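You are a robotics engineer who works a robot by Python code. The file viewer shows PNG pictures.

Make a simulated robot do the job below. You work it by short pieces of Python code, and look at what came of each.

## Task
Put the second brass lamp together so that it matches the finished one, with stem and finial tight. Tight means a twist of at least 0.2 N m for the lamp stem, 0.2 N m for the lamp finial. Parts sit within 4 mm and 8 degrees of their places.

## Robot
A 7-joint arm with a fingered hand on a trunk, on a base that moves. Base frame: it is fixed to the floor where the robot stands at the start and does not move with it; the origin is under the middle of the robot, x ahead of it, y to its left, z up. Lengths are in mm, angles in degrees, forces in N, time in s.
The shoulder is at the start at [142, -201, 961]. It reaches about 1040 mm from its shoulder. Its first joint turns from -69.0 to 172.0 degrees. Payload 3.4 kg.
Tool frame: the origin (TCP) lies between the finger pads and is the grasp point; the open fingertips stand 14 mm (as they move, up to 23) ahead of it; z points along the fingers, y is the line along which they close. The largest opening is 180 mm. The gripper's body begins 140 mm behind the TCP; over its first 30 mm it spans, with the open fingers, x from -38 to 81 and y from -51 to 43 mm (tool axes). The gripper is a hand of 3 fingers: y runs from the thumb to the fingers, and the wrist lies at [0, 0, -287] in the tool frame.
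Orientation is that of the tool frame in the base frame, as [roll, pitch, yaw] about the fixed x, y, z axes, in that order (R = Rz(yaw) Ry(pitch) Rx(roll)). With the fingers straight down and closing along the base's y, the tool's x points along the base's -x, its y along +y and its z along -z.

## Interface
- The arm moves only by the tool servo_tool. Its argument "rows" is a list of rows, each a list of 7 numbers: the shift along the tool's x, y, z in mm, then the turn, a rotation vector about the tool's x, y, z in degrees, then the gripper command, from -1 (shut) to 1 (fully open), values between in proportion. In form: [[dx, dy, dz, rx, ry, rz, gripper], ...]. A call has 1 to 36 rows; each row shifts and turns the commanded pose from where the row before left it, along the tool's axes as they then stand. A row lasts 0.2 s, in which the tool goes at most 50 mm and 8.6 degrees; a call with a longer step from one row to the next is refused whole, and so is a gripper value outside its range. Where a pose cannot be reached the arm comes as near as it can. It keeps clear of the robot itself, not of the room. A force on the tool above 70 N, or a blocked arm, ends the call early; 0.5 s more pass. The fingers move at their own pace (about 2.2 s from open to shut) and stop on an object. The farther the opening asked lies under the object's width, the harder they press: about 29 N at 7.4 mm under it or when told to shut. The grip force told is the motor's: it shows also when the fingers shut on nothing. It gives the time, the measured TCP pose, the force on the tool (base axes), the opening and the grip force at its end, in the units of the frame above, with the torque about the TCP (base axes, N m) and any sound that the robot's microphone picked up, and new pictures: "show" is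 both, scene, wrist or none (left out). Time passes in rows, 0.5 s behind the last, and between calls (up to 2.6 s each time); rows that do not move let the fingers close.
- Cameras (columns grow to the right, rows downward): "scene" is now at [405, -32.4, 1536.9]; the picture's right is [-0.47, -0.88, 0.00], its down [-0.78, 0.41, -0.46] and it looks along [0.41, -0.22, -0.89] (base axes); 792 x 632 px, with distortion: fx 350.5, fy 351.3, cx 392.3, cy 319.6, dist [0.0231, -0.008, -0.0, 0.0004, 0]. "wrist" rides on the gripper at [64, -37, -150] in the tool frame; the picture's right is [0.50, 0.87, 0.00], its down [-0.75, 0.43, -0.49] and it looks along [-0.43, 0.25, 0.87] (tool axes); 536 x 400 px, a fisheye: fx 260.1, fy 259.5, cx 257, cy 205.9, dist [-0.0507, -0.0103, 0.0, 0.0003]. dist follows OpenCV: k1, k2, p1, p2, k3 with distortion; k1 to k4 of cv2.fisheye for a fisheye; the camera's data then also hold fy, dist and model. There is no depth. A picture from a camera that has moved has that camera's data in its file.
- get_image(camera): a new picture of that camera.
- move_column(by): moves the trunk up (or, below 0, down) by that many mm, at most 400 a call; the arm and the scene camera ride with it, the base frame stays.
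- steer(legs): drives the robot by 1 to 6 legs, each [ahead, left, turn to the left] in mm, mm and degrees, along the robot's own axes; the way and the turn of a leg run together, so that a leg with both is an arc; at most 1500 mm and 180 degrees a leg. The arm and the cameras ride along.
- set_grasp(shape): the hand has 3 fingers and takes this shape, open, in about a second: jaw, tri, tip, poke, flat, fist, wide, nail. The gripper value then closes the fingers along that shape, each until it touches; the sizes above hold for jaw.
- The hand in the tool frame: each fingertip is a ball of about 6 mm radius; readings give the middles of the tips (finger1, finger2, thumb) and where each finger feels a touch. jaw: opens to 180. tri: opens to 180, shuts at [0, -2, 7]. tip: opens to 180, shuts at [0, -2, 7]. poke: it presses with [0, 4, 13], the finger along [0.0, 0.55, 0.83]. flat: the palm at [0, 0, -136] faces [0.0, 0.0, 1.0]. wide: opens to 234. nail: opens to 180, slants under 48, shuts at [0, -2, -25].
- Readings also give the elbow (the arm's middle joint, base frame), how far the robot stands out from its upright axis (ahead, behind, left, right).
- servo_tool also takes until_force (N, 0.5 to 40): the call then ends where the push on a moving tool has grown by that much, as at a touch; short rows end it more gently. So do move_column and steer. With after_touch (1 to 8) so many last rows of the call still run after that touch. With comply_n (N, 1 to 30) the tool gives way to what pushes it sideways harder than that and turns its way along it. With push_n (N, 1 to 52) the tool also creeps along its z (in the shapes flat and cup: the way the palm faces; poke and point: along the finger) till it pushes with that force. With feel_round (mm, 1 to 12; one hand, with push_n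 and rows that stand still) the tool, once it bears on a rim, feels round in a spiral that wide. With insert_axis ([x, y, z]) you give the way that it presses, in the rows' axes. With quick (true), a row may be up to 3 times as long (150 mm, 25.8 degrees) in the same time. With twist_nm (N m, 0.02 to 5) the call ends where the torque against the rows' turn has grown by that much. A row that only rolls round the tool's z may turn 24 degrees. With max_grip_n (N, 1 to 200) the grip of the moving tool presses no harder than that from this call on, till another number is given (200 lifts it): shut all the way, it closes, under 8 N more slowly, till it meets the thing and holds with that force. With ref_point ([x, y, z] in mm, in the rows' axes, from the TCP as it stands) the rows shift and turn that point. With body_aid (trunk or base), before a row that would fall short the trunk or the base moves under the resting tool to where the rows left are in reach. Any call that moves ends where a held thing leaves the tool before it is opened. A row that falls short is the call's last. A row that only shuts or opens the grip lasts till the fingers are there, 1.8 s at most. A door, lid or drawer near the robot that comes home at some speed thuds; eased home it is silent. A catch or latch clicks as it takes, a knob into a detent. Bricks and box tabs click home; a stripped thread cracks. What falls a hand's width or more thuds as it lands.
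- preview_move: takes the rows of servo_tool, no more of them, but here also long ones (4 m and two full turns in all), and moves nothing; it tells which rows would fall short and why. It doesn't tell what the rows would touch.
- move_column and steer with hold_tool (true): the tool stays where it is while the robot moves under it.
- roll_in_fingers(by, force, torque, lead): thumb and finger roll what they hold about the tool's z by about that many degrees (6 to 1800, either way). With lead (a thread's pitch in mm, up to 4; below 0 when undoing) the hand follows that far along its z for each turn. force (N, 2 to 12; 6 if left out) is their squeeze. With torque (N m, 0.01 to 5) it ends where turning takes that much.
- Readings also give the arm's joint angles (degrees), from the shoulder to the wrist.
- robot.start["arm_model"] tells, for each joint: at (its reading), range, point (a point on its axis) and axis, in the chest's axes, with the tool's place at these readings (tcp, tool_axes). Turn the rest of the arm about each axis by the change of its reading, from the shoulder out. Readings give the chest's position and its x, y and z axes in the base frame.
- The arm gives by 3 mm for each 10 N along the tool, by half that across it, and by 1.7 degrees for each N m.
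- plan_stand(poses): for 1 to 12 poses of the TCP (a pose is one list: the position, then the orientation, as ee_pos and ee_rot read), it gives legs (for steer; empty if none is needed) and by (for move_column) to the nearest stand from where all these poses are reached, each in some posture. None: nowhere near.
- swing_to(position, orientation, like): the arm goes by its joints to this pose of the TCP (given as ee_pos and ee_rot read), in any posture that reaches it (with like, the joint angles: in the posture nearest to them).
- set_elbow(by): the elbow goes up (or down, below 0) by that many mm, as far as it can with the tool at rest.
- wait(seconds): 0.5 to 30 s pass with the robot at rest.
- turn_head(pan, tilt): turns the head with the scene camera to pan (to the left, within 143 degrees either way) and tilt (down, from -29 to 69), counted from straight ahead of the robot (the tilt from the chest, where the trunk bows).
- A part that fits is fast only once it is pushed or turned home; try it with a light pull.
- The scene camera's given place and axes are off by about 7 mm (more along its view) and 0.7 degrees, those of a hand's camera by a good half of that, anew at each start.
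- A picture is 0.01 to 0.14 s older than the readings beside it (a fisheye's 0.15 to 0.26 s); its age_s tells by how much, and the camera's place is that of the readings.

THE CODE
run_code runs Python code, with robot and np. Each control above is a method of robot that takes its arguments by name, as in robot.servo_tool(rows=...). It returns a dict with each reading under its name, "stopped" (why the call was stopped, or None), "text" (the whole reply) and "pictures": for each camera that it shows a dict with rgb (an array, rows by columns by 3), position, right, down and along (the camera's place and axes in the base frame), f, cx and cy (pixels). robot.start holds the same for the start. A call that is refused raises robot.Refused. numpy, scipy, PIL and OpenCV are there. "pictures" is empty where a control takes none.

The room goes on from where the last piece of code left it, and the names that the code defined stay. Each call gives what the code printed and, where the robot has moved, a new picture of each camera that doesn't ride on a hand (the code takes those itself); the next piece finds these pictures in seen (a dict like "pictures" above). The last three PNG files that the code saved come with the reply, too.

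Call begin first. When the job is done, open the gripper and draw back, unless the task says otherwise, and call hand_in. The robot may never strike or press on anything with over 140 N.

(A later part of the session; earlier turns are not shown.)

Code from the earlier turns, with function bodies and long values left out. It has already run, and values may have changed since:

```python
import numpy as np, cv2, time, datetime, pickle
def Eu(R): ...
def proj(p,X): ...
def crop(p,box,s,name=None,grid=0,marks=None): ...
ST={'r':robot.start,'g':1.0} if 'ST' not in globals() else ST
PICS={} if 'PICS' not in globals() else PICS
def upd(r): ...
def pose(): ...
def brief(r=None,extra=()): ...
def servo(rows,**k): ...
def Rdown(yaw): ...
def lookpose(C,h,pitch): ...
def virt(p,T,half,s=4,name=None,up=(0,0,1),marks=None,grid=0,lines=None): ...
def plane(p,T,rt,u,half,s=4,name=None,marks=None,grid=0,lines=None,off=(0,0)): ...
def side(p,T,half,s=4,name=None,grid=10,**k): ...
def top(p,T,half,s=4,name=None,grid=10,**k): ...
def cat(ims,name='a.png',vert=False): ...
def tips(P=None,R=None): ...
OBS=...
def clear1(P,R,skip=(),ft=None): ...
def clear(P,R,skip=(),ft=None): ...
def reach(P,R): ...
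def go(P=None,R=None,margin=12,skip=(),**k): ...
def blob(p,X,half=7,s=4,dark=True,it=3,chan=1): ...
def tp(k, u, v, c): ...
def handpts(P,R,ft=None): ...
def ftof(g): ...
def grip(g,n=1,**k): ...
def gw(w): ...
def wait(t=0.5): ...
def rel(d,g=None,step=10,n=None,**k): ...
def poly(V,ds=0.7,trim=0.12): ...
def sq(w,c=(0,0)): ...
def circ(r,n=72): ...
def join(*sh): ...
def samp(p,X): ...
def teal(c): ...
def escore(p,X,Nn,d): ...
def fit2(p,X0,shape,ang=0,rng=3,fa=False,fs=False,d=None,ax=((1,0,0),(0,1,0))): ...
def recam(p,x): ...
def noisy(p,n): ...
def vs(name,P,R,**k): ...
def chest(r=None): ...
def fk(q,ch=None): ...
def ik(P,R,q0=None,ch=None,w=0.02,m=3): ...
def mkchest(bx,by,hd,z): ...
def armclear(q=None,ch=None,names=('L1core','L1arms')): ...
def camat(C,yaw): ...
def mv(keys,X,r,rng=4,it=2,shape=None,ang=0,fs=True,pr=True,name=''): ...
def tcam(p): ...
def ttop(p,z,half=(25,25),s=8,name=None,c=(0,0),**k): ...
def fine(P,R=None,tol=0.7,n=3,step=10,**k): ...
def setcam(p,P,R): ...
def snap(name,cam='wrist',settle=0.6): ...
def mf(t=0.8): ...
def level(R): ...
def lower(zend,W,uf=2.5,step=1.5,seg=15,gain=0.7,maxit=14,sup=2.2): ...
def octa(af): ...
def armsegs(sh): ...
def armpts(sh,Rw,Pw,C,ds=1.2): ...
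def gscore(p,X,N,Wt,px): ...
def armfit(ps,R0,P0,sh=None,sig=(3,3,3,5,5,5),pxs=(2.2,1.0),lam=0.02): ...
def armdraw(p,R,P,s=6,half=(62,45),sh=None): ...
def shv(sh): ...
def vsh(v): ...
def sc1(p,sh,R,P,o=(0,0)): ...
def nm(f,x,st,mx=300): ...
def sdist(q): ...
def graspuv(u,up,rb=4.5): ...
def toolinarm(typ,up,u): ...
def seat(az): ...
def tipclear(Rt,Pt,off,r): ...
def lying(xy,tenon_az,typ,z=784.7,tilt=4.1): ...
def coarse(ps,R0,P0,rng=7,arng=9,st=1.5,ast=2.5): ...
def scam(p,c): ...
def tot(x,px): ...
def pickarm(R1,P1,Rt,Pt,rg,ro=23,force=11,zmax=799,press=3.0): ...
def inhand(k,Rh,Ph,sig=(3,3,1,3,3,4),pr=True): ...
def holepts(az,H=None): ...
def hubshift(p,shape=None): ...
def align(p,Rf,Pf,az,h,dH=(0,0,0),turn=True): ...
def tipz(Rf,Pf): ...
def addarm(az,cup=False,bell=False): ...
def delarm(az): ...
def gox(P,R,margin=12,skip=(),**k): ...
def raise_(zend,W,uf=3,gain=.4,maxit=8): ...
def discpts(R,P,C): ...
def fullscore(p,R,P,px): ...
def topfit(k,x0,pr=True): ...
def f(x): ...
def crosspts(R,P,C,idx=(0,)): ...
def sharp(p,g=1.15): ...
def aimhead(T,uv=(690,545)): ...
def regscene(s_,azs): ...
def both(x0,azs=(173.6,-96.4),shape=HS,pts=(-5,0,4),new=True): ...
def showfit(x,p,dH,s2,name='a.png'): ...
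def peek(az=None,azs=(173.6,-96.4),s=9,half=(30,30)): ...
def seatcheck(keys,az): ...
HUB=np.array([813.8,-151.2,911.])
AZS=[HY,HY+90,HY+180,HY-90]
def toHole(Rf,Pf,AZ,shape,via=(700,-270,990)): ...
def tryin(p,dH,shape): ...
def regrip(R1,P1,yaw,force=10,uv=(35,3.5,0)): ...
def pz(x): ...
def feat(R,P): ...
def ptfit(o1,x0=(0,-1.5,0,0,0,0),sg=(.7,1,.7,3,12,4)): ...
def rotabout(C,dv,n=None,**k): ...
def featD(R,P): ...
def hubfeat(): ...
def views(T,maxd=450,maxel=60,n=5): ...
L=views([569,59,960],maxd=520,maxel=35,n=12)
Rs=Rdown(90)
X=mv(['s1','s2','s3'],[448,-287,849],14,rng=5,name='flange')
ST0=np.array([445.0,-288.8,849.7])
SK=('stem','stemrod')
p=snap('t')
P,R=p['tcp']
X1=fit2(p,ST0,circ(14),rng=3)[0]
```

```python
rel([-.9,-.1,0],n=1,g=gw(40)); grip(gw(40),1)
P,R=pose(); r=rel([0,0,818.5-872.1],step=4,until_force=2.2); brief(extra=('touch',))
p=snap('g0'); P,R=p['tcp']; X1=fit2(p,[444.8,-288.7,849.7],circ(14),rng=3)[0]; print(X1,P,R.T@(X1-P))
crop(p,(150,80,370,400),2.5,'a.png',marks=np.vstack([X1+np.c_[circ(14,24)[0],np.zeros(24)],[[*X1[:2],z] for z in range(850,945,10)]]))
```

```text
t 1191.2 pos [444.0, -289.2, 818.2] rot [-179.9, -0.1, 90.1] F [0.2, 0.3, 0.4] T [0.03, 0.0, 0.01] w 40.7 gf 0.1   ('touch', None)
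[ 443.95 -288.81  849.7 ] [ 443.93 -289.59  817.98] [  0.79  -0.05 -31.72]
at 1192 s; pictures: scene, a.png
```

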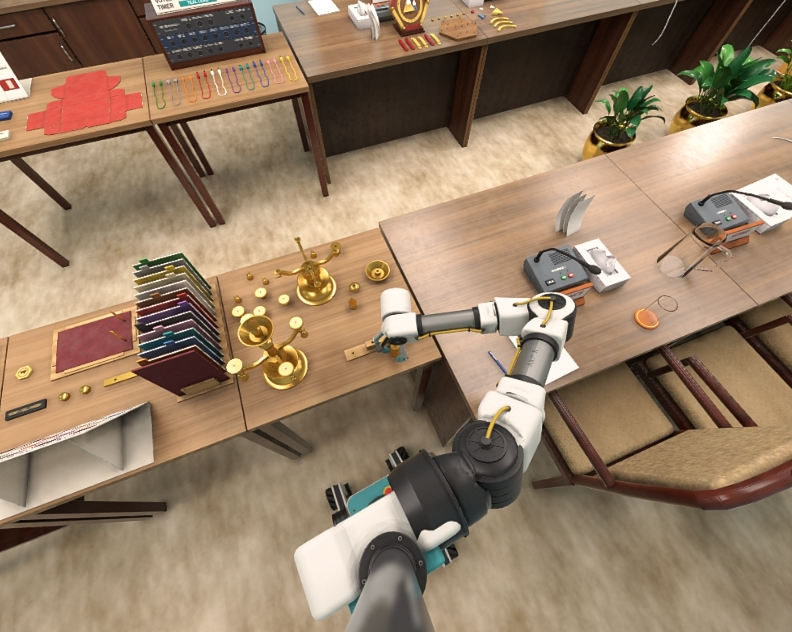

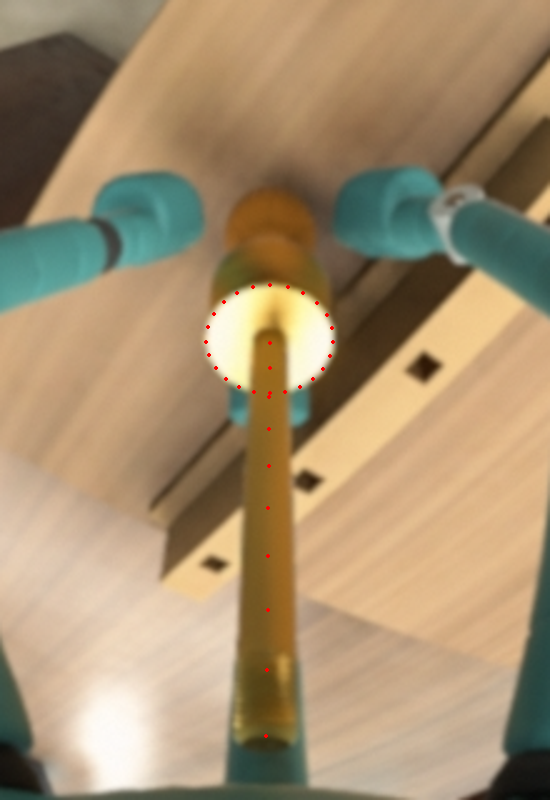

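```python
rel([0,.6,0],n=1)
grip(gw(28),2); grip(-1,1,max_grip_n=5); grip(-1,4); brief(extra=('touch','fingertips'))
grip(-1,3,max_grip_n=15); brief(extra=('touch','fingertips','mean force'))
snap('g1')
r=rel([0,0,12],step=2); p=snap('g2'); brief(extra=('touch','fingertips')); print(mf(.8))
cat([crop(PICS[k],(170,110,350,400),2.8) for k in ('g0','g1','g2')],'a.png')
```

```text
t 1195.4 pos [444.1, -288.2, 817.5] rot [-179.9, -0.1, 90.1] F [0.0, -0.2, 0.9] T [0.03, 0.02, -0.03] w 15.9 gf 4.9   ('touch', [[8.1, 5.6, 7.7], [-8.6, 5.0, 7.7], [-1.2, -8.7, 7.8]]) ('fingertips', [[12.5, 7.2, 7.3], [-12.9, 6.0, 7.6], [0.8, -12.7, 6.6]])
t 1196.1 pos [444.0, -288.2, 817.4] rot [-179.9, -0.1, 90.1] F [-0.7, -0.2, -0.4] T [0.01, -0.02, 0.0] w 16.7 gf 15.1   ('touch', [[8.0, 5.1, 7.4], [-8.7, 4.9, 7.1], [-0.4, -8.8, 7.2]]) ('fingertips', [[11.7, 6.2, 6.5], [-12.4, 7.2, 7.1], [-0.2, -11.8, 6.0]]) ('mean force', [-0.09, 0.21, 0.06])
t 1199.0 pos [444.7, -289.0, 830.6] rot [-179.9, -0.1, 90.1] F [-0.8, 0.1, -3.5] T [0.03, -0.03, 0.01] w 16.1 gf 14.8   ('touch', [[8.5, 5.0, 8.0], [-9.1, 4.8, 6.8], [0.7, -8.8, 7.2]]) ('fingertips', [[11.7, 6.2, 6.5], [-12.4, 7.2, 7.1], [-0.2, -11.8, 6.0]])
[ 0.01  0.03 -3.02]
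at 1200 s; pictures: scene, a.png
```

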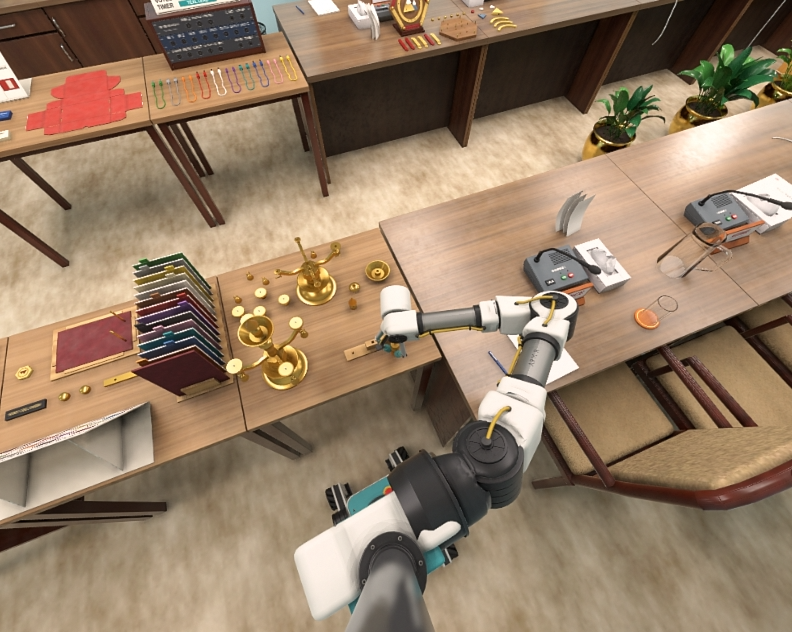

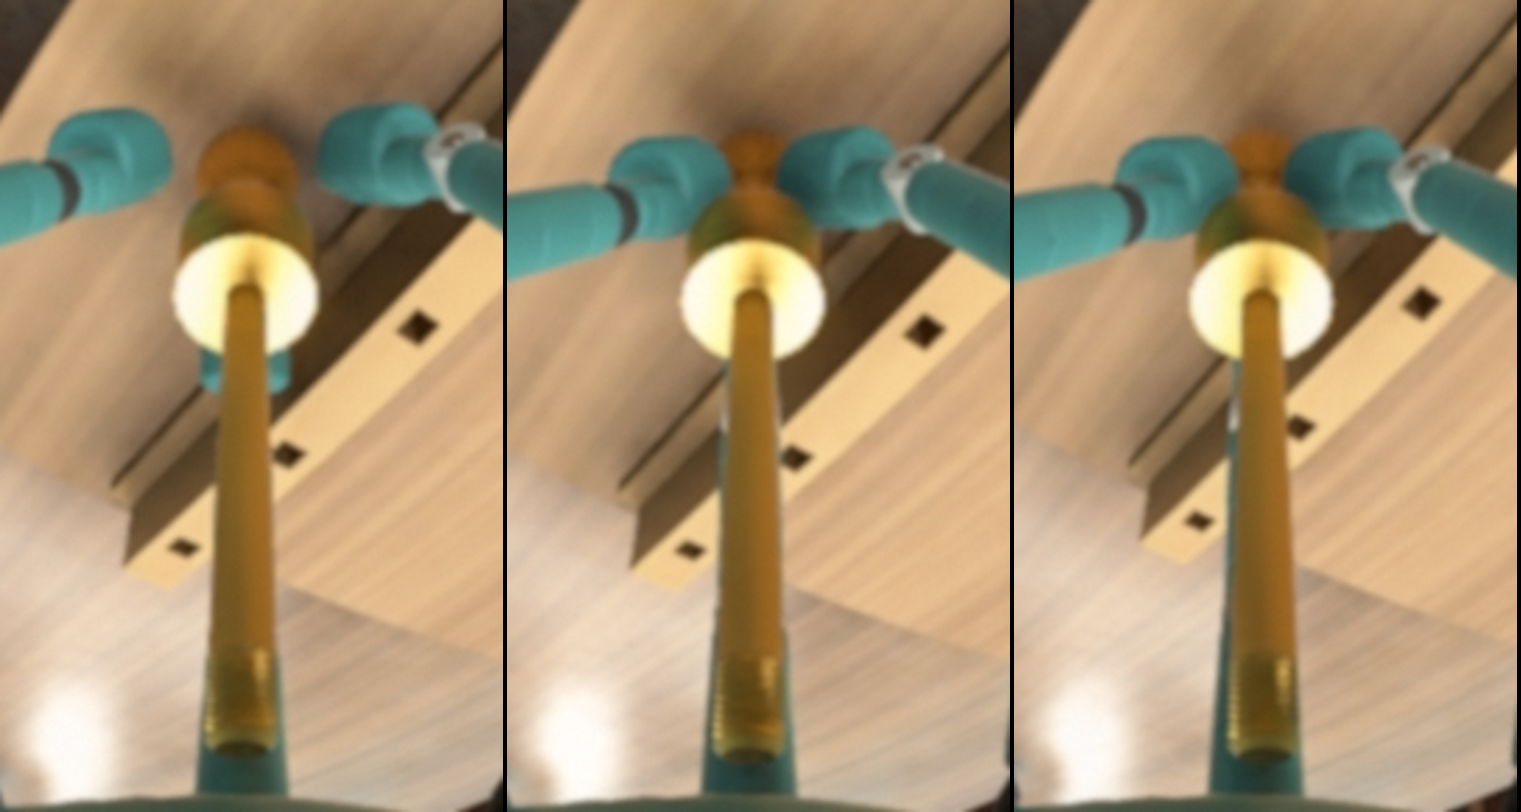

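```python
for k in SK: del OBS[k]
go([445,-289,900],Rs,step=12,quiet=True,margin=3); go([500,-289,960],Rs,step=20,quiet=True); go([600,-270,1030],Rs,step=25,quiet=True)
upd(robot.steer(legs=[[140,0,0]])); brief(extra=('robot x, y, heading',))
upd(robot.move_column(by=-100,hold_tool=True)); brief(extra=('chest position','joint angles','elbow'))
go([*HUB[:2],1025],Rs,step=25,quiet=True); snap('k0'); brief(extra=('joint angles',))
go([*HUB[:2],1025],Rdown(180),quiet=True); snap('k1')
go([*HUB[:2],1025],Rdown(270),quiet=True); snap('k2'); brief(extra=('joint angles','touch'))
cat([top(sharp(PICS[k]),HUB+[0,0,14],(25,25),8) for k in ('k0','k1','k2')],'a.png')
cat([crop(PICS[k],(170,60,350,400),2.4) for k in ('k0','k1','k2')],'b.png')
```

```text
t 1206.6 pos [736.4, -270.0, 1030.5] rot [179.7, -0.3, 90.1] F [0.2, -0.1, -3.0] T [0.02, 0.0, -0.01] w 16.2 gf 14.8   ('robot x, y, heading', [137.7, -32.0, -0.0])
t 1208.9 pos [737.3, -271.0, 1031.0] rot [179.7, -0.1, 90.2] F [-0.2, -0.3, -2.6] T [0.03, -0.01, -0.04] w 16.3 gf 15.1   ('chest position', [170.1, -34.6, 1169.6]) ('joint angles', [99.1, 47.4, -71.6, 102.8, 96.9, -109.7, 57.0]) ('elbow', [471.7, -488.4, 1197.3])
t 1211.3 pos [814.1, -151.5, 1023.1] rot [179.9, -0.2, 90.1] F [-0.9, -0.2, -3.4] T [0.0, 0.01, 0.04] w 16.3 gf 15.2   ('joint angles', [104.3, 27.9, -81.1, 83.2, 96.0, -103.4, 56.7])
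t 1218.8 pos [811.8, -151.5, 1025.0] rot [179.6, -0.1, -90.2] F [-0.3, 0.1, -2.8] T [0.01, -0.01, -0.01] w 15.4 gf 15.0   ('joint angles', [105.1, 27.7, -82.4, 82.5, 97.0, -103.4, -123.4]) ('touch', [[8.2, 4.8, 6.2], [-7.8, 5.3, 7.0], [-0.2, -8.9, 7.1]])
at 1219 s; pictures: scene, a.png, b.png
```

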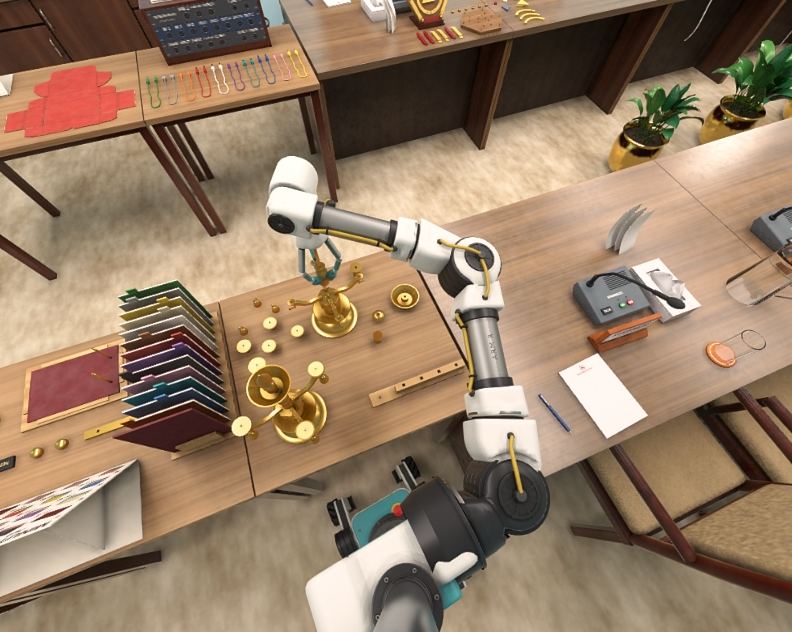

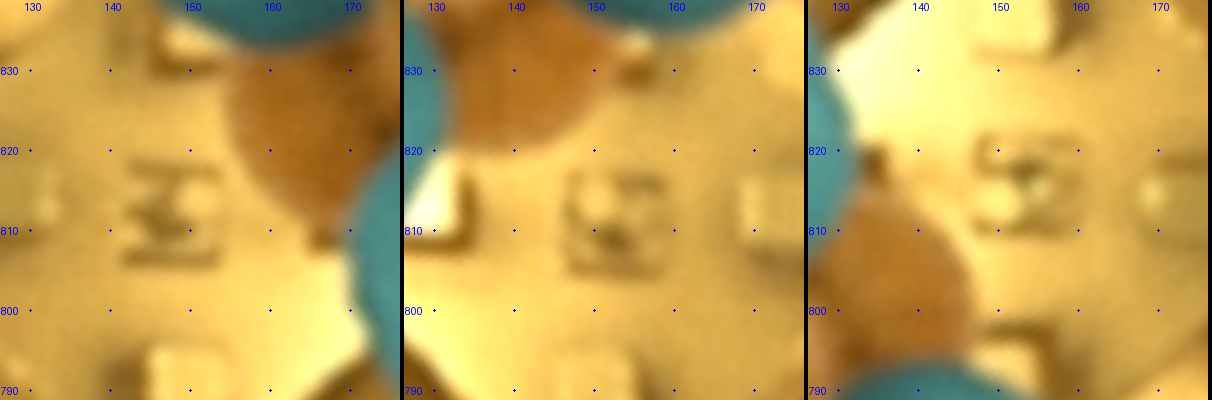

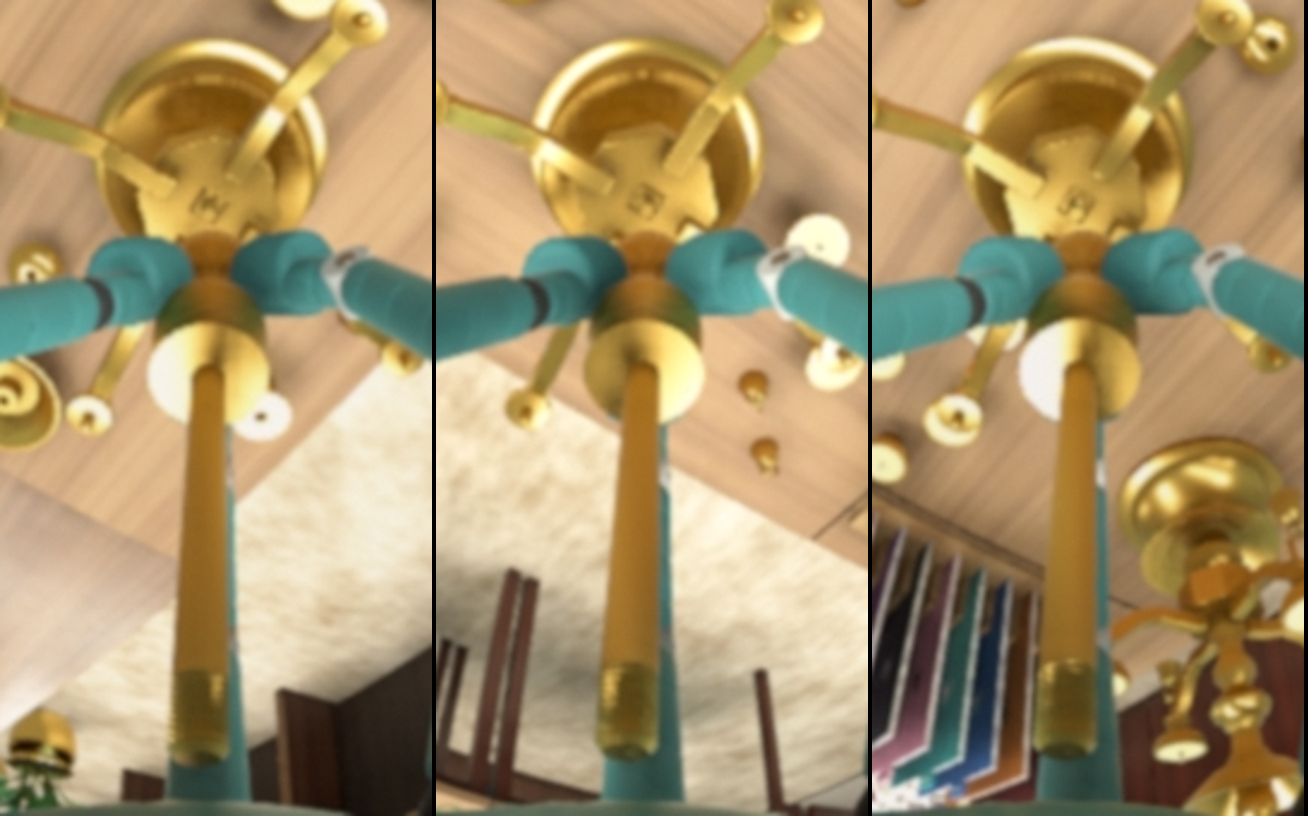

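```python
POST=np.array([813.6,-150.5,925])
go([*POST[:2],1000],Rdown(270),quiet=True); servo([[0,0,0,0,0,-20,-1]]*2); p=snap('k3'); brief(extra=('joint angles',))
ims=[]
for k in ('g0','g2','k2','k3'):
    q=tcam(PICS[k]); A=fit2(q,[0,0,-32],circ(14),rng=3)[0]; B=fit2(q,[0,0,-124.3],circ(3.6),rng=4,d=.35)[0]; print(k,A,B)
    ims.append(cat([ttop(PICS[k],-32,(18,18),8,marks=A+np.c_[circ(14,24)[0],np.zeros(24)]),ttop(PICS[k],-124.3,(12,12),12,grid=5,marks=B+np.c_[circ(3.6,12)[0],np.zeros(12)]),ttop(PICS[k],37.7,(18,18),8,marks=[0,0,37.7]+np.c_[circ(14,24)[0],np.zeros(24)])],None,vert=True))
cat(ims,'a.png')
```

```text
t 1221.3 pos [814.4, -150.0, 999.8] rot [-179.7, 0.1, -50.0] F [0.1, -0.3, -2.6] T [0.0, -0.03, 0.05] w 15.5 gf 15.6   ('joint angles', [102.4, 28.6, -82.4, 84.4, 94.8, -101.2, -163.1])
g0 [  0.93  -0.11 -32.  ] [   2.04   -2.01 -124.3 ]
g2 [ -0.02   0.85 -32.  ] [   1.26    1.31 -124.3 ]
k2 [  0.94  -1.11 -32.  ] [  -0.8    -2.54 -124.3 ]
k3 [  1.05  -1.14 -32.  ] [  -3.32   -1.3  -124.3 ]
at 1221 s; pictures: scene, a.png
```

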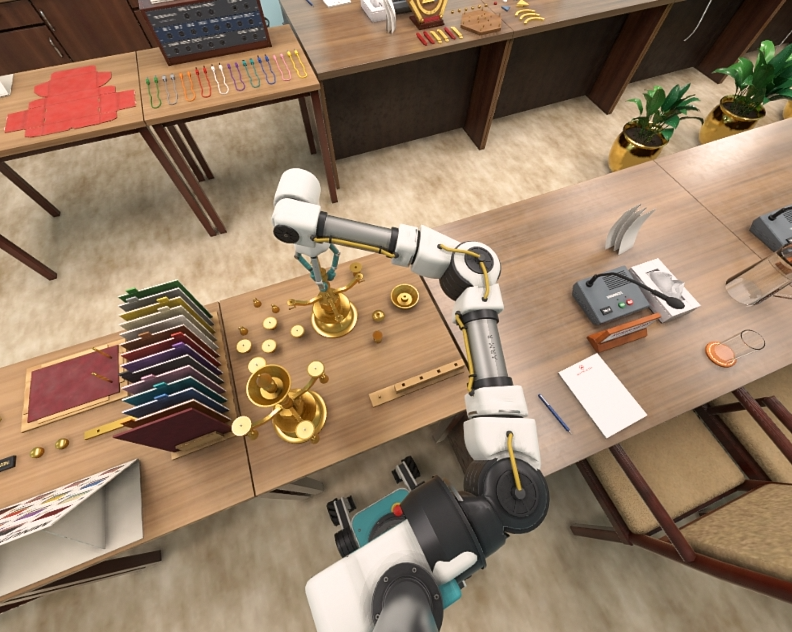

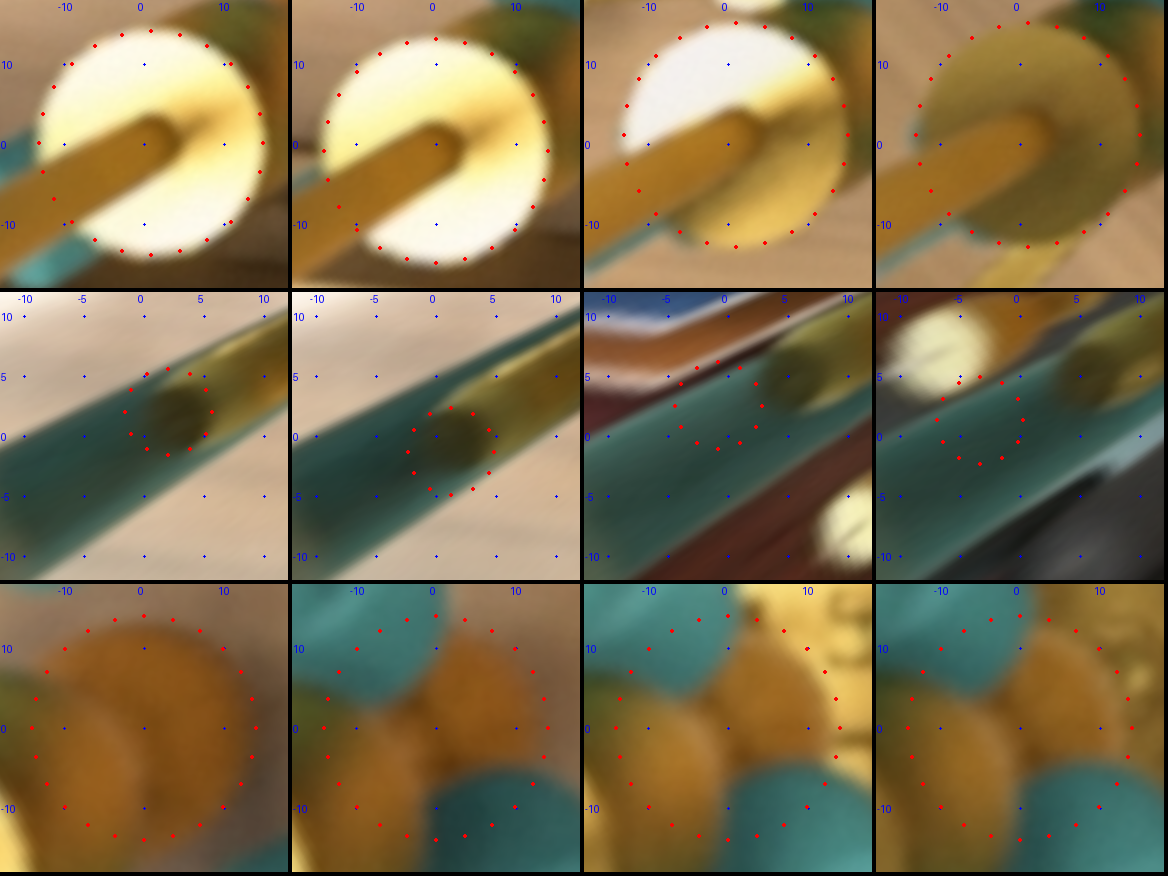

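```python
p=PICS['k3']; P,R=p['tcp']; zt=(R.T@(POST-P)); print(P,zt)
ttop(sharp(p),zt[2],(16,16),14,'a.png',grid=5)
W=mf(.8); print(W)
```

```text
[ 814.32 -150.31  999.37] [-0.12  1.06 74.37]
[ 0.08  0.11 -3.06]
at 1222 s; pictures: scene, a.png
```

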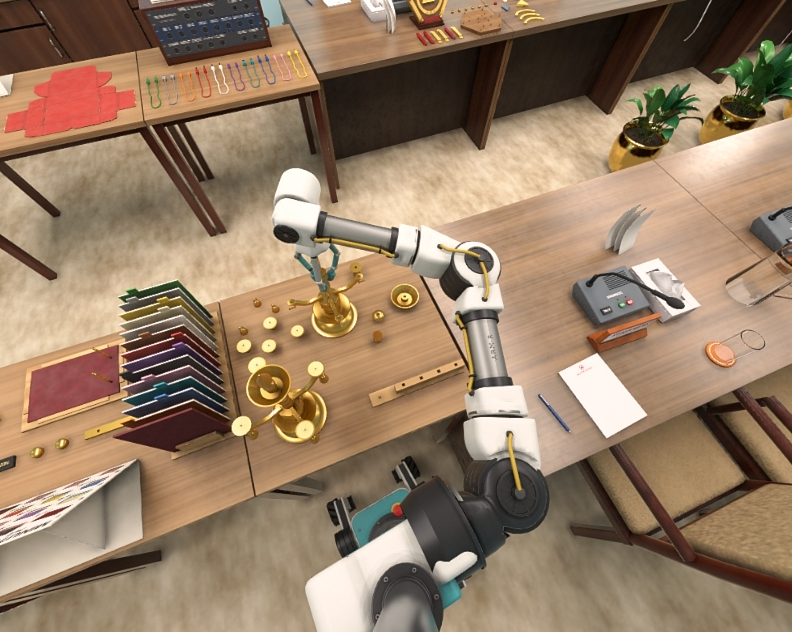

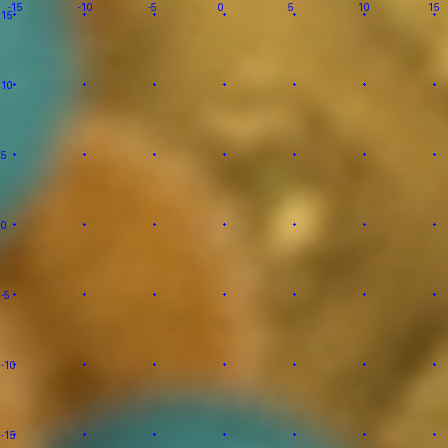

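```python
servo([[-.1,.8,0,0,0,0,-1]]); rel([0,0,-28],step=5,until_force=2.5); brief()
r=rel([0,0,-16],step=.8,until_force=2.5); brief(); print(mf(.8)-W)
p=snap('k4',settle=0)
cat([crop(PICS[k],(170,60,350,400),2.4) for k in ('k3','k4')],'a.png')
```

```text
t 1224.1 pos [813.8, -151.7, 971.9] rot [-179.8, 0.1, -50.0] F [0.3, -0.2, -2.7] T [0.0, 0.04, 0.0] w 15.9 gf 15.3  
t 1228.6 pos [814.5, -150.2, 957.2] rot [-179.7, 0.1, -50.0] F [1.1, 1.0, -3.6] T [0.0, -0.05, 0.01] w 15.9 gf 15.4  
[ 0.94  1.6  -0.99]
at 1229 s; pictures: scene, a.png
```

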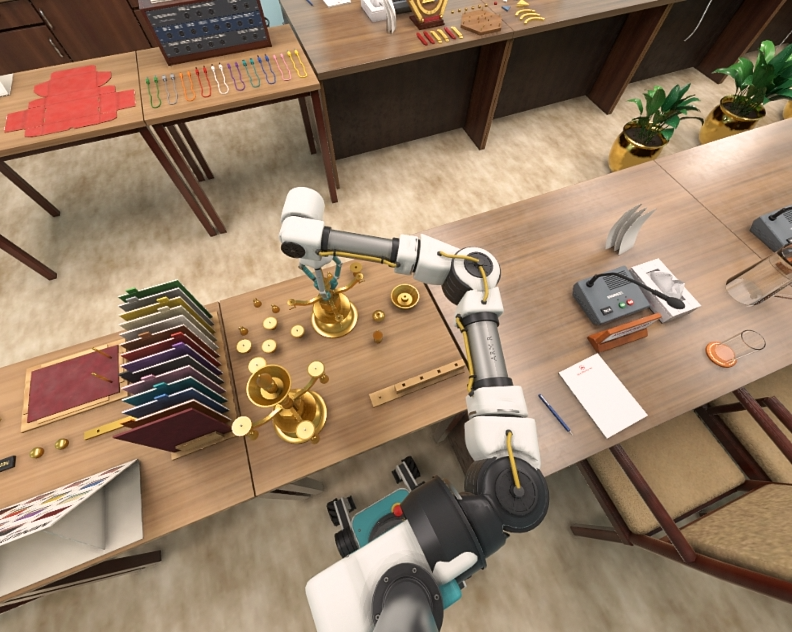

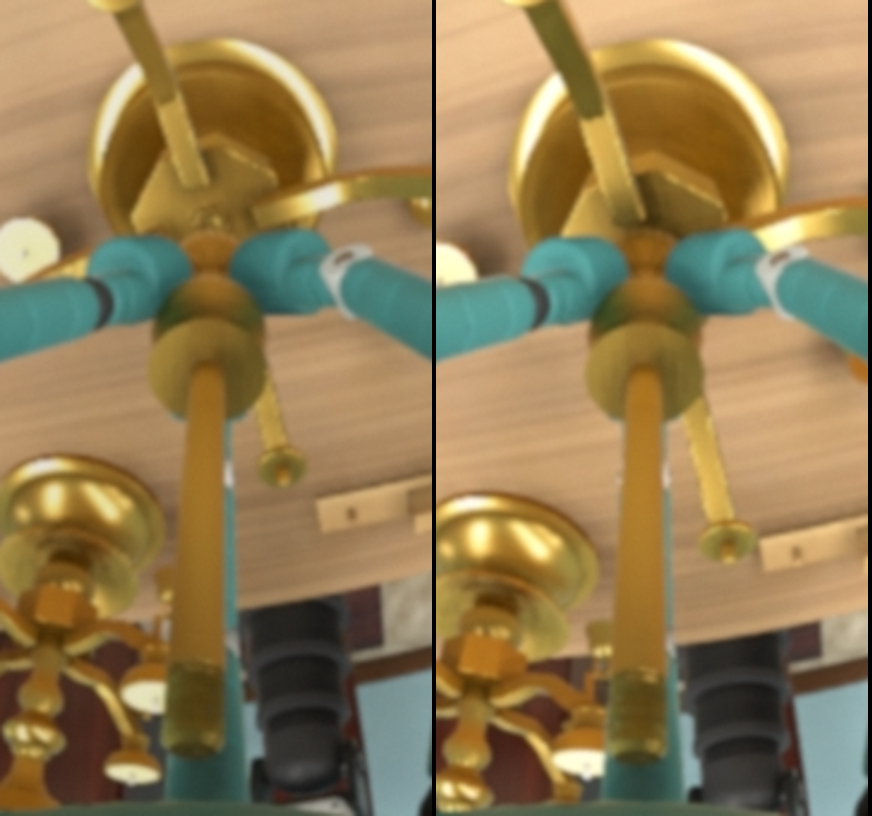

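```python
rel([.35,.6,0],n=1); print(pose()[0],mf(.8)-W)
for i in range(4):
    r=rel([0,0,-1.5],step=.5,until_force=4); F=mf(.6)-W; print(pose()[0],F,bool(r['stopped']),ST['r']['ft_torque'],r.get('sound'))
    if F[2]>3: break
print(r['text'])
```

```text
[ 814.6 -150.3  957.3] [-0.78  2.34 -1.49]
[ 814.4 -150.2  957. ] [0.8  0.49 2.85] False [0.01, -0.05, 0.03] None
[ 814.6 -150.   956.8] [-0.23 -0.12  5.8 ] False [-0.03, -0.02, 0.01] None
time_s: 1232.8
ee_pos: [814.5, -150.1, 956.9]
ee_rot: [-179.7, 0.0, -49.9]
contact_force: [0.1, 0.6, 2.7]
ft_torque: [-0.03, -0.02, -0.02]
width: 16.4
grasp_force: 14.6
shape: jaw
fingertips: [[10.9, 5.9, 6.7], [-11.0, 6.4, 6.2], [0.0, -11.8, 6.1]]
touch: [[7.7, 5.0, 7.6], [-8.6, 4.9, 7.6], [0.5, -8.7, 7.0]]
joint angles: [99.3, 29.5, -84.4, 86.3, 92.6, -97.4, -162.7]
elbow: [536.0, -394.4, 1192.9]
joints allow a turn about the tool's z of: [330.0, 0.0]
trunk travel left (down, up): [-276.0, 266.0]
robot x, y, heading: [137.7, -32.0, -0.0]
stands out: [772.0, 279.0, 262.0, 442.0]
chest position: [168.5, -33.8, 1171.3]
chest axes: [[0.9952, 0.0051, -0.0977], [-0.0048, 1.0, 0.0033], [0.0977, -0.0028, 0.9952]]
head pan, tilt: [-27.8, 62.0]
at 1233 s; pictures: scene
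```

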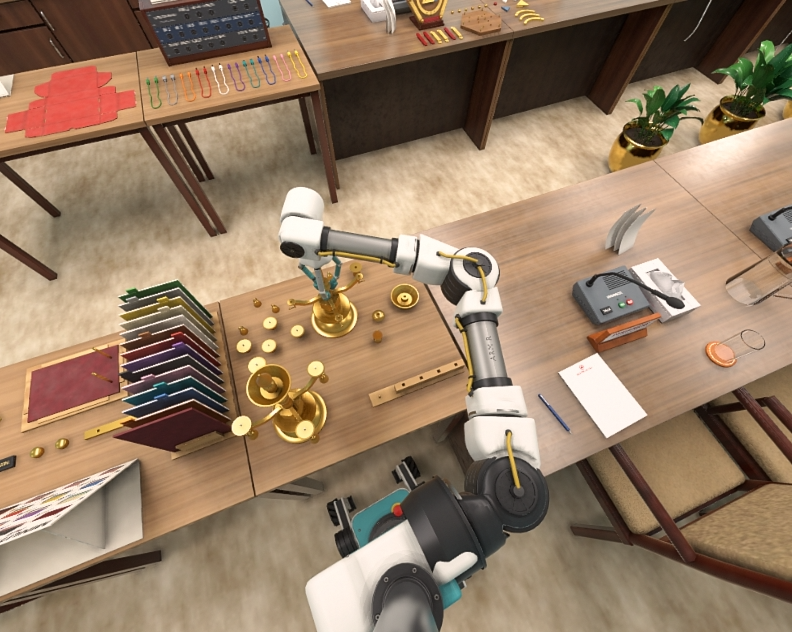

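```python
def mt(t=.6):
    r=wait(t); return np.array(r['mean force']),np.array(r['ft_torque'])
def turn(deg,step=10,dz=0,**k):
    n=int(np.ceil(abs(deg)/step)); return servo([[0,0,dz/n,0,0,deg/n,ST['g']]]*n,**k)
for i in range(3):
    r=turn(60,twist_nm=.25); F,T=mt(); print(pose()[0],ST['r']['ee_rot'],F-W,T,r['stopped'],[ (k,v) for k,v in r.items() if 'sound' in k or 'hear' in k])
    if r['stopped'] or np.hypot(*(F-W)[:2])>5: break
p=snap('k5',settle=0)
cat([crop(PICS[k],(170,60,350,400),2.4) for k in ('k4','k5')],'a.png')
```

```text
[ 813.5 -149.5  954.6] [-179.6, 0.2, -109.8] [-0.62  0.64  6.39] [-0.02 -0.02  0.03] None []
[ 813.2 -149.6  954.4] [180.0, 0.0, -170.1] [-0.69  0.68  6.23] [0.01 0.02 0.02] None []
[ 813.4 -150.5  955.6] [-179.9, 0.1, 130.3] [-1.32  1.19  4.24] [0.05 0.02 0.02] None []
at 1241 s; pictures: scene, a.png
```

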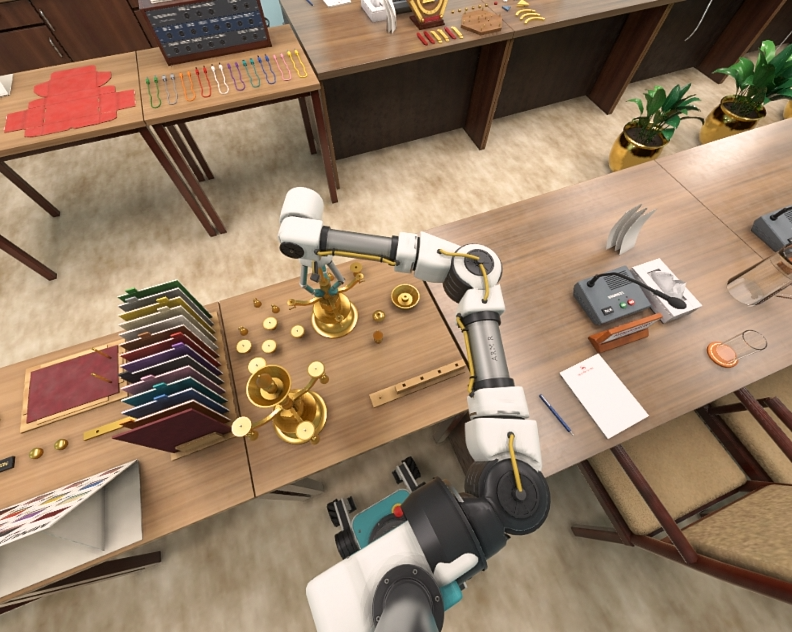

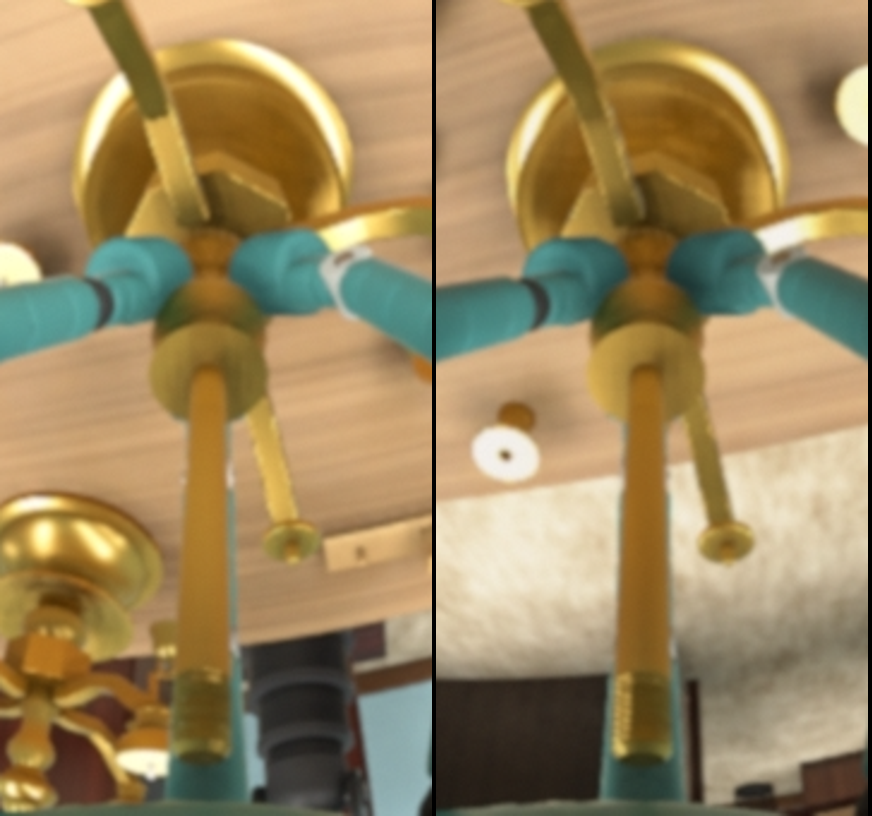

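```python
rel([-.3,.3,0],n=1)
for d in (70,70):
    r=turn(d,twist_nm=.25); F,T=mt(); print(pose()[0],ST['r']['ee_rot'],F-W,T,r['stopped'])
print(ST['r']['joint angles'])
for i in range(3):
    rel([0,0,1],n=1); F,T=mt(); print('up',pose()[0],F-W)
    if (F-W)[2]<-2.5: break
```

```text
[ 813.7 -150.2  955.4] [179.9, -0.2, 60.3] [-1.43  0.96  3.51] [ 0.06 -0.03 -0.02] None
[ 813.9 -150.3  955.2] [-179.8, -0.3, -9.6] [1.53 1.04 4.25] [-0.01 -0.05  0.02] None
[104.5, 29.7, -91.9, 86.4, 97.3, -92.8, 156.8]
up [ 814.  -150.4  954.4] [-0.29  1.13  1.64]
up [ 813.9 -150.4  954.5] [ 0.48  0.5  -1.27]
up [ 813.9 -150.4  954.7] [ 0.85  0.56 -3.29]
at 1250 s; pictures: scene
```

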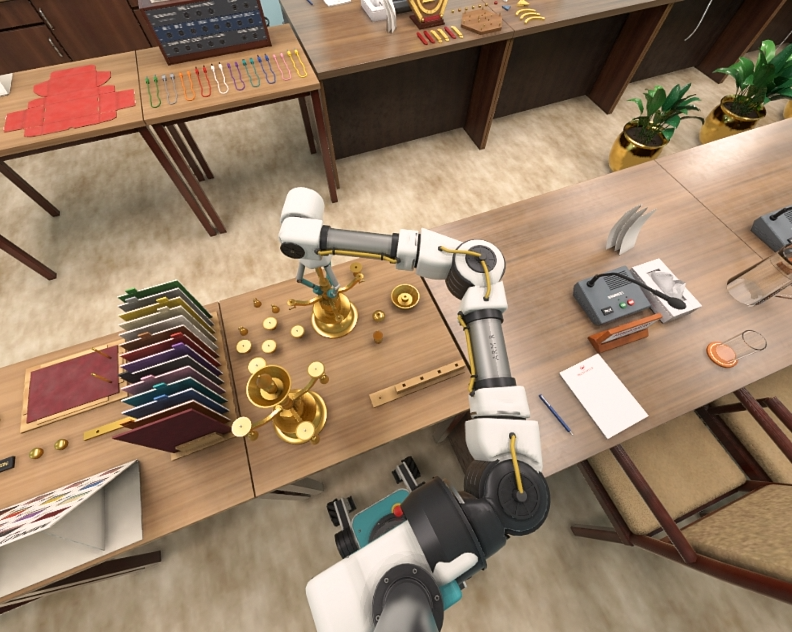

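```python
rel([0,.2,-2.3],n=2); print(mf(.5))
def stroke(gopen,force,dz,tw=.15,step=12,deg=320,back=None):
    grip(gopen,2)
    j7=ST['r']['joint angles'][6]; b=j7+163 if back is None else back
    turn(-b,step=22)
    grip(-1,1,max_grip_n=force); grip(-1,3); F0=np.array(ST['r']['mean force']); w=ST['r']['width']
    r=turn(deg,step=step,dz=dz,twist_nm=tw); F,T=mt(.5)
    print('F0',F0,'w',w,'| z',pose()[0],'j7',ST['r']['joint angles'][6],'F',F,'T',T,'STOP' if r['stopped'] else '')
    if np.hypot(*F[:2])>1.5 and not r['stopped']: rel([*np.clip(F[:2]*.15,-.5,.5),0],n=1)
    return r,F
for i in range(2):
    r,F=stroke(gw(32),18,1.1)
    if r['stopped']: print(r['stopped']); break
p=snap('k6',settle=0)
cat([crop(PICS[k],(170,60,350,400),2.4) for k in ('k5','k6')],'a.png')
```

```text
[ 0.71  0.67 -3.59]
F0 [ 0.06  0.43 -0.15] w 17.1 | z [ 813.1 -149.9  953. ] j7 156.6 F [-2.05  0.57  0.21] T [-0.01  0.04 -0.01] 
F0 [2.49 0.76 0.11] w 16.1 | z [ 812.5 -150.3  951.9] j7 157.6 F [-2.39  1.71  0.34] T [ 0.04 -0.01  0.03]
at 1281 s; pictures: scene, a.png
```

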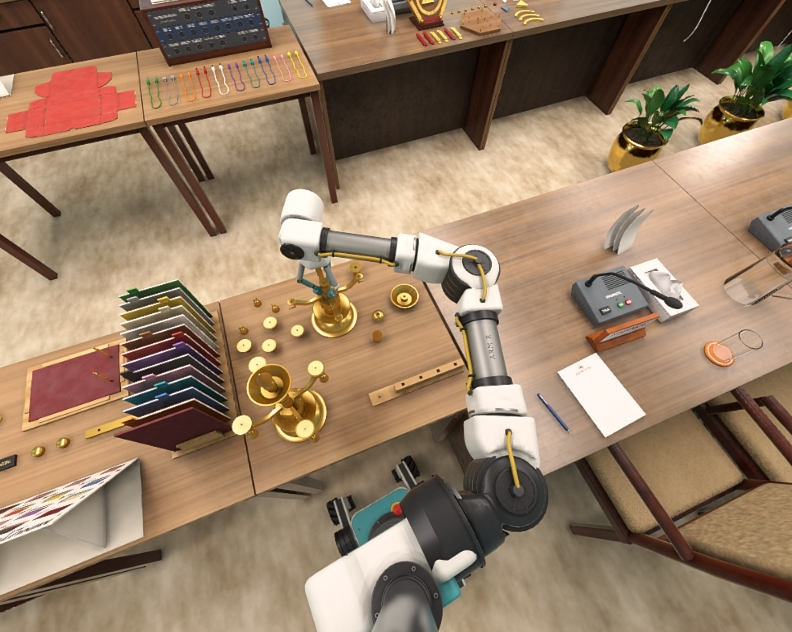

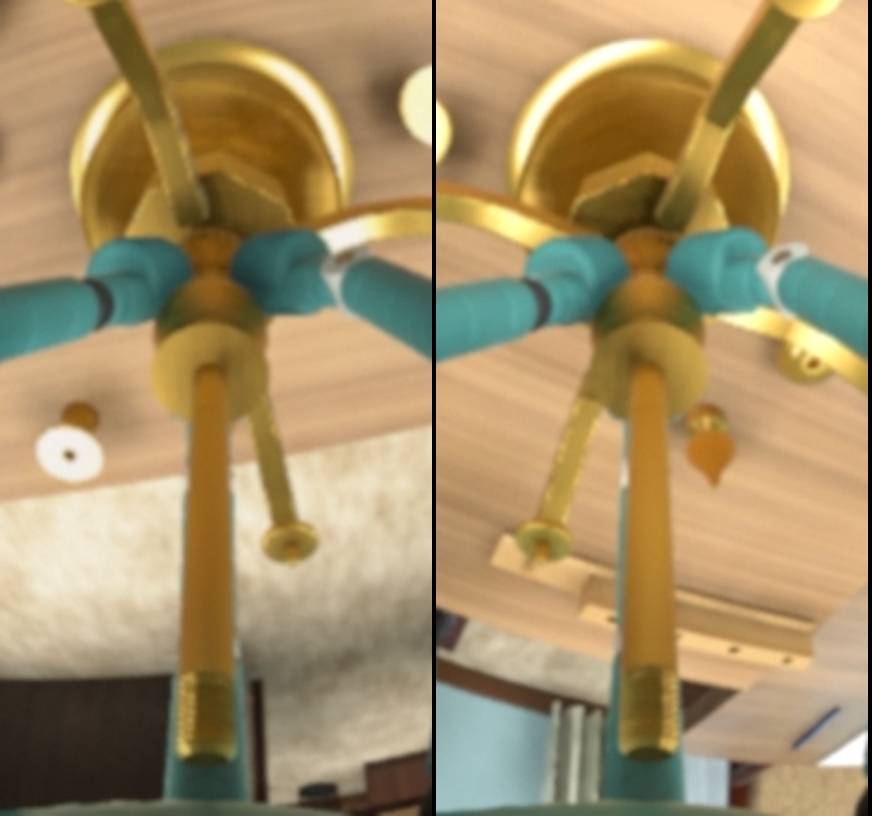

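```python
def stroke(gopen,force,dz,tw=.15,step=12,deg=320,back=None):
    grip(gopen,2)
    j7=ST['r']['joint angles'][6]; b=j7+163 if back is None else back
    turn(-b,step=22)
    grip(-1,1,max_grip_n=force); grip(-1,3); F0=np.array(ST['r']['mean force']); w=ST['r']['width']
    r=turn(deg,step=step,dz=dz,twist_nm=tw); F,T=mt(.5)
    print('F0',F0,'w',w,'| z',pose()[0],'j7',ST['r']['joint angles'][6],'F',F,'T',T,'STOP' if r['stopped'] else '')
    m=(F+F0)/2
    if np.hypot(*m[:2])>1.2 and not r['stopped']: rel([*np.clip(m[:2]*.15,-.5,.5),0],n=1)
    return r,F
rel([.3,0,0],n=1)
for i in range(4):
    r,F=stroke(gw(32),18,1.1,step=8.9)
    if r['stopped']: print(r['text']); break
p=snap('k7',settle=0)
cat([crop(PICS[k],(170,60,350,400),2.4) for k in ('k6','k7')],'a.png')
```

```text
F0 [ 0.18 -0.53 -0.03] w 15.7 | z [ 813.7 -150.4  951.8] j7 156.8 F [-1.86  1.11 -0.48] T [-0.06 -0.04  0.06] 
F0 [ 0.76  1.81 -0.29] w 14.3 | z [ 813.5 -150.3  950.7] j7 117.8 F [ 0.93  0.88 -0.44] T [ 0.   -0.03  0.21] STOP
time_s: 1311.2
ee_pos: [813.5, -150.3, 950.7]
ee_rot: [-179.8, 0.0, 29.4]
contact_force: [1.4, 1.1, -0.4]
ft_torque: [-0.03, -0.03, 0.17]
width: 14.6
grasp_force: 18.0
shape: jaw
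fingertips: [[12.6, 4.2, 7.6], [-8.2, 9.1, 5.2], [0.6, -10.0, 5.8]]
touch: [[10.1, 4.3, 5.6], [-7.2, 7.0, 6.1], [0.7, -7.4, 6.2]]
joint angles: [99.0, 29.3, -85.5, 86.1, 92.8, -96.6, 117.9]
elbow: [536.0, -386.7, 1201.6]
joints allow a turn about the tool's z of: [50.0, -280.0]
trunk travel left (down, up): [-281.0, 261.0]
robot x, y, heading: [137.7, -32.0, -0.0]
stands out: [743.0, 279.0, 262.0, 440.0]
chest position: [169.1, -33.2, 1174.7]
chest axes: [[0.9955, 0.0052, -0.0942], [-0.0049, 1.0, 0.0033], [0.0942, -0.0029, 0.9955]]
head pan, tilt: [-27.8, 62.0]
stopped in row 33: the torque grew by the amount asked; the commanded pose is now the measured one
at 1312 s; pictures: scene, a.png
```

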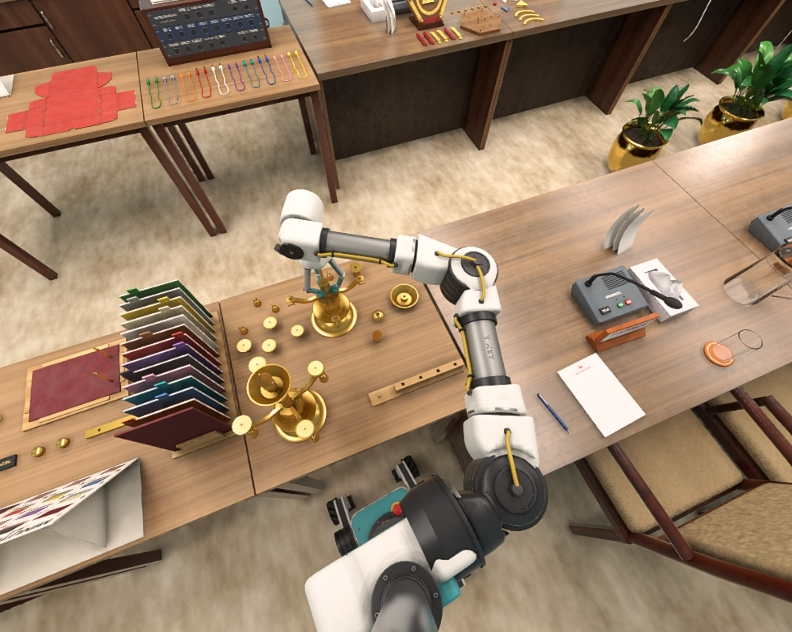

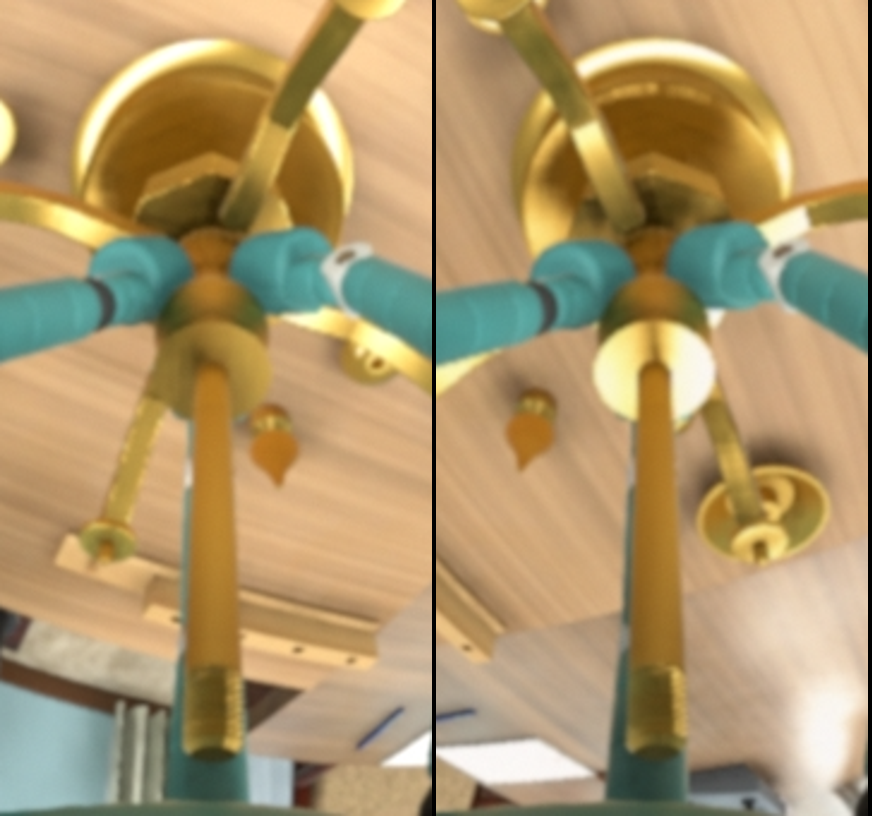

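```python
def discaz(k,azs=None):
    p=PICS[k]; out=[]
    for a in (azs or AZS):
        Ra,Pa=seat(a); C=Pa+Ra@[78.3,36.8,0]; u=proj(p,C)[0]
        if not(15<u[1]<385 and np.hypot(u[0]-257,u[1]-206)<235): continue
        X,_,_,s,se=fit2(p,C,circ(10.5),rng=8); d=X-POST; out.append((round(np.degrees(np.arctan2(d[1],d[0])),1),round(float(np.hypot(*d[:2])),1),round(s,1),round(se,1)))
    print(k,[tuple(map(float,o)) for o in out])
for k in ('k0','k2','k4','k5','k6','k7'): discaz(k)
print([mt(.5)[1][2] for i in range(5)])
turn(-4,step=2); grip(gw(44),3); brief()
rel([0,0,19],step=4,until_force=2.5); turn(-150,step=22)
snap('k8'); discaz('k8'); brief(extra=('joint angles',))
crop(PICS['k8'],(40,0,480,400),2,'a.png')
```

```text
k0 [(-3.2, 102.7, 6.2, 0.7), (87.8, 101.0, 7.7, 1.0), (178.5, 100.9, 7.6, 1.0), (-91.8, 103.0, 8.7, 1.0)]
k2 [(-1.5, 101.6, 8.0, 1.0), (87.9, 103.0, 9.3, 1.0), (177.1, 102.1, 5.5, 0.7), (-92.1, 100.9, 7.2, 1.0)]
k4 [(-1.7, 102.2, 7.5, 1.0), (83.6, 91.1, 5.2, 0.7), (178.3, 105.7, 5.5, 1.0), (-92.2, 101.9, 9.2, 1.0)]
k5 [(-2.2, 103.7, 7.7, 1.0), (86.7, 103.0, 8.8, 1.0), (177.9, 101.1, 6.9, 1.0), (-90.8, 101.1, 5.2, 0.7)]
k6 [(-2.8, 101.4, 7.4, 1.0), (88.2, 101.7, 8.3, 1.0), (177.6, 102.4, 6.2, 1.0), (-96.5, 103.1, 5.4, 0.2)]
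k7 [(-7.8, 103.0, 8.2, 1.0), (82.1, 101.1, 8.6, 1.0), (173.1, 98.7, 5.8, 0.7), (-96.3, 102.2, 7.9, 1.0)]
[np.float64(0.22), np.float64(0.19), np.float64(0.23), np.float64(0.23), np.float64(0.23)]
t 1317.9 pos [813.4, -150.1, 950.3] rot [-179.4, 0.1, 34.0] F [0.4, 0.8, -0.3] T [0.01, 0.01, -0.01] w 44.7 gf 0.0  
k8 [(-6.7, 104.8, 7.8, 1.0), (81.4, 103.8, 7.4, 1.0), (172.2, 99.3, 8.3, 1.0), (-95.4, 100.6, 8.3, 1.0)]
t 1322.1 pos [813.8, -149.2, 971.5] rot [179.8, -0.2, -176.8] F [0.0, 0.1, -0.5] T [0.0, -0.01, 0.0] w 44.7 gf 0.1   ('joint angles', [97.7, 28.7, -81.0, 85.2, 91.4, -100.4, -36.2])
at 1322 s; pictures: scene, a.png
```

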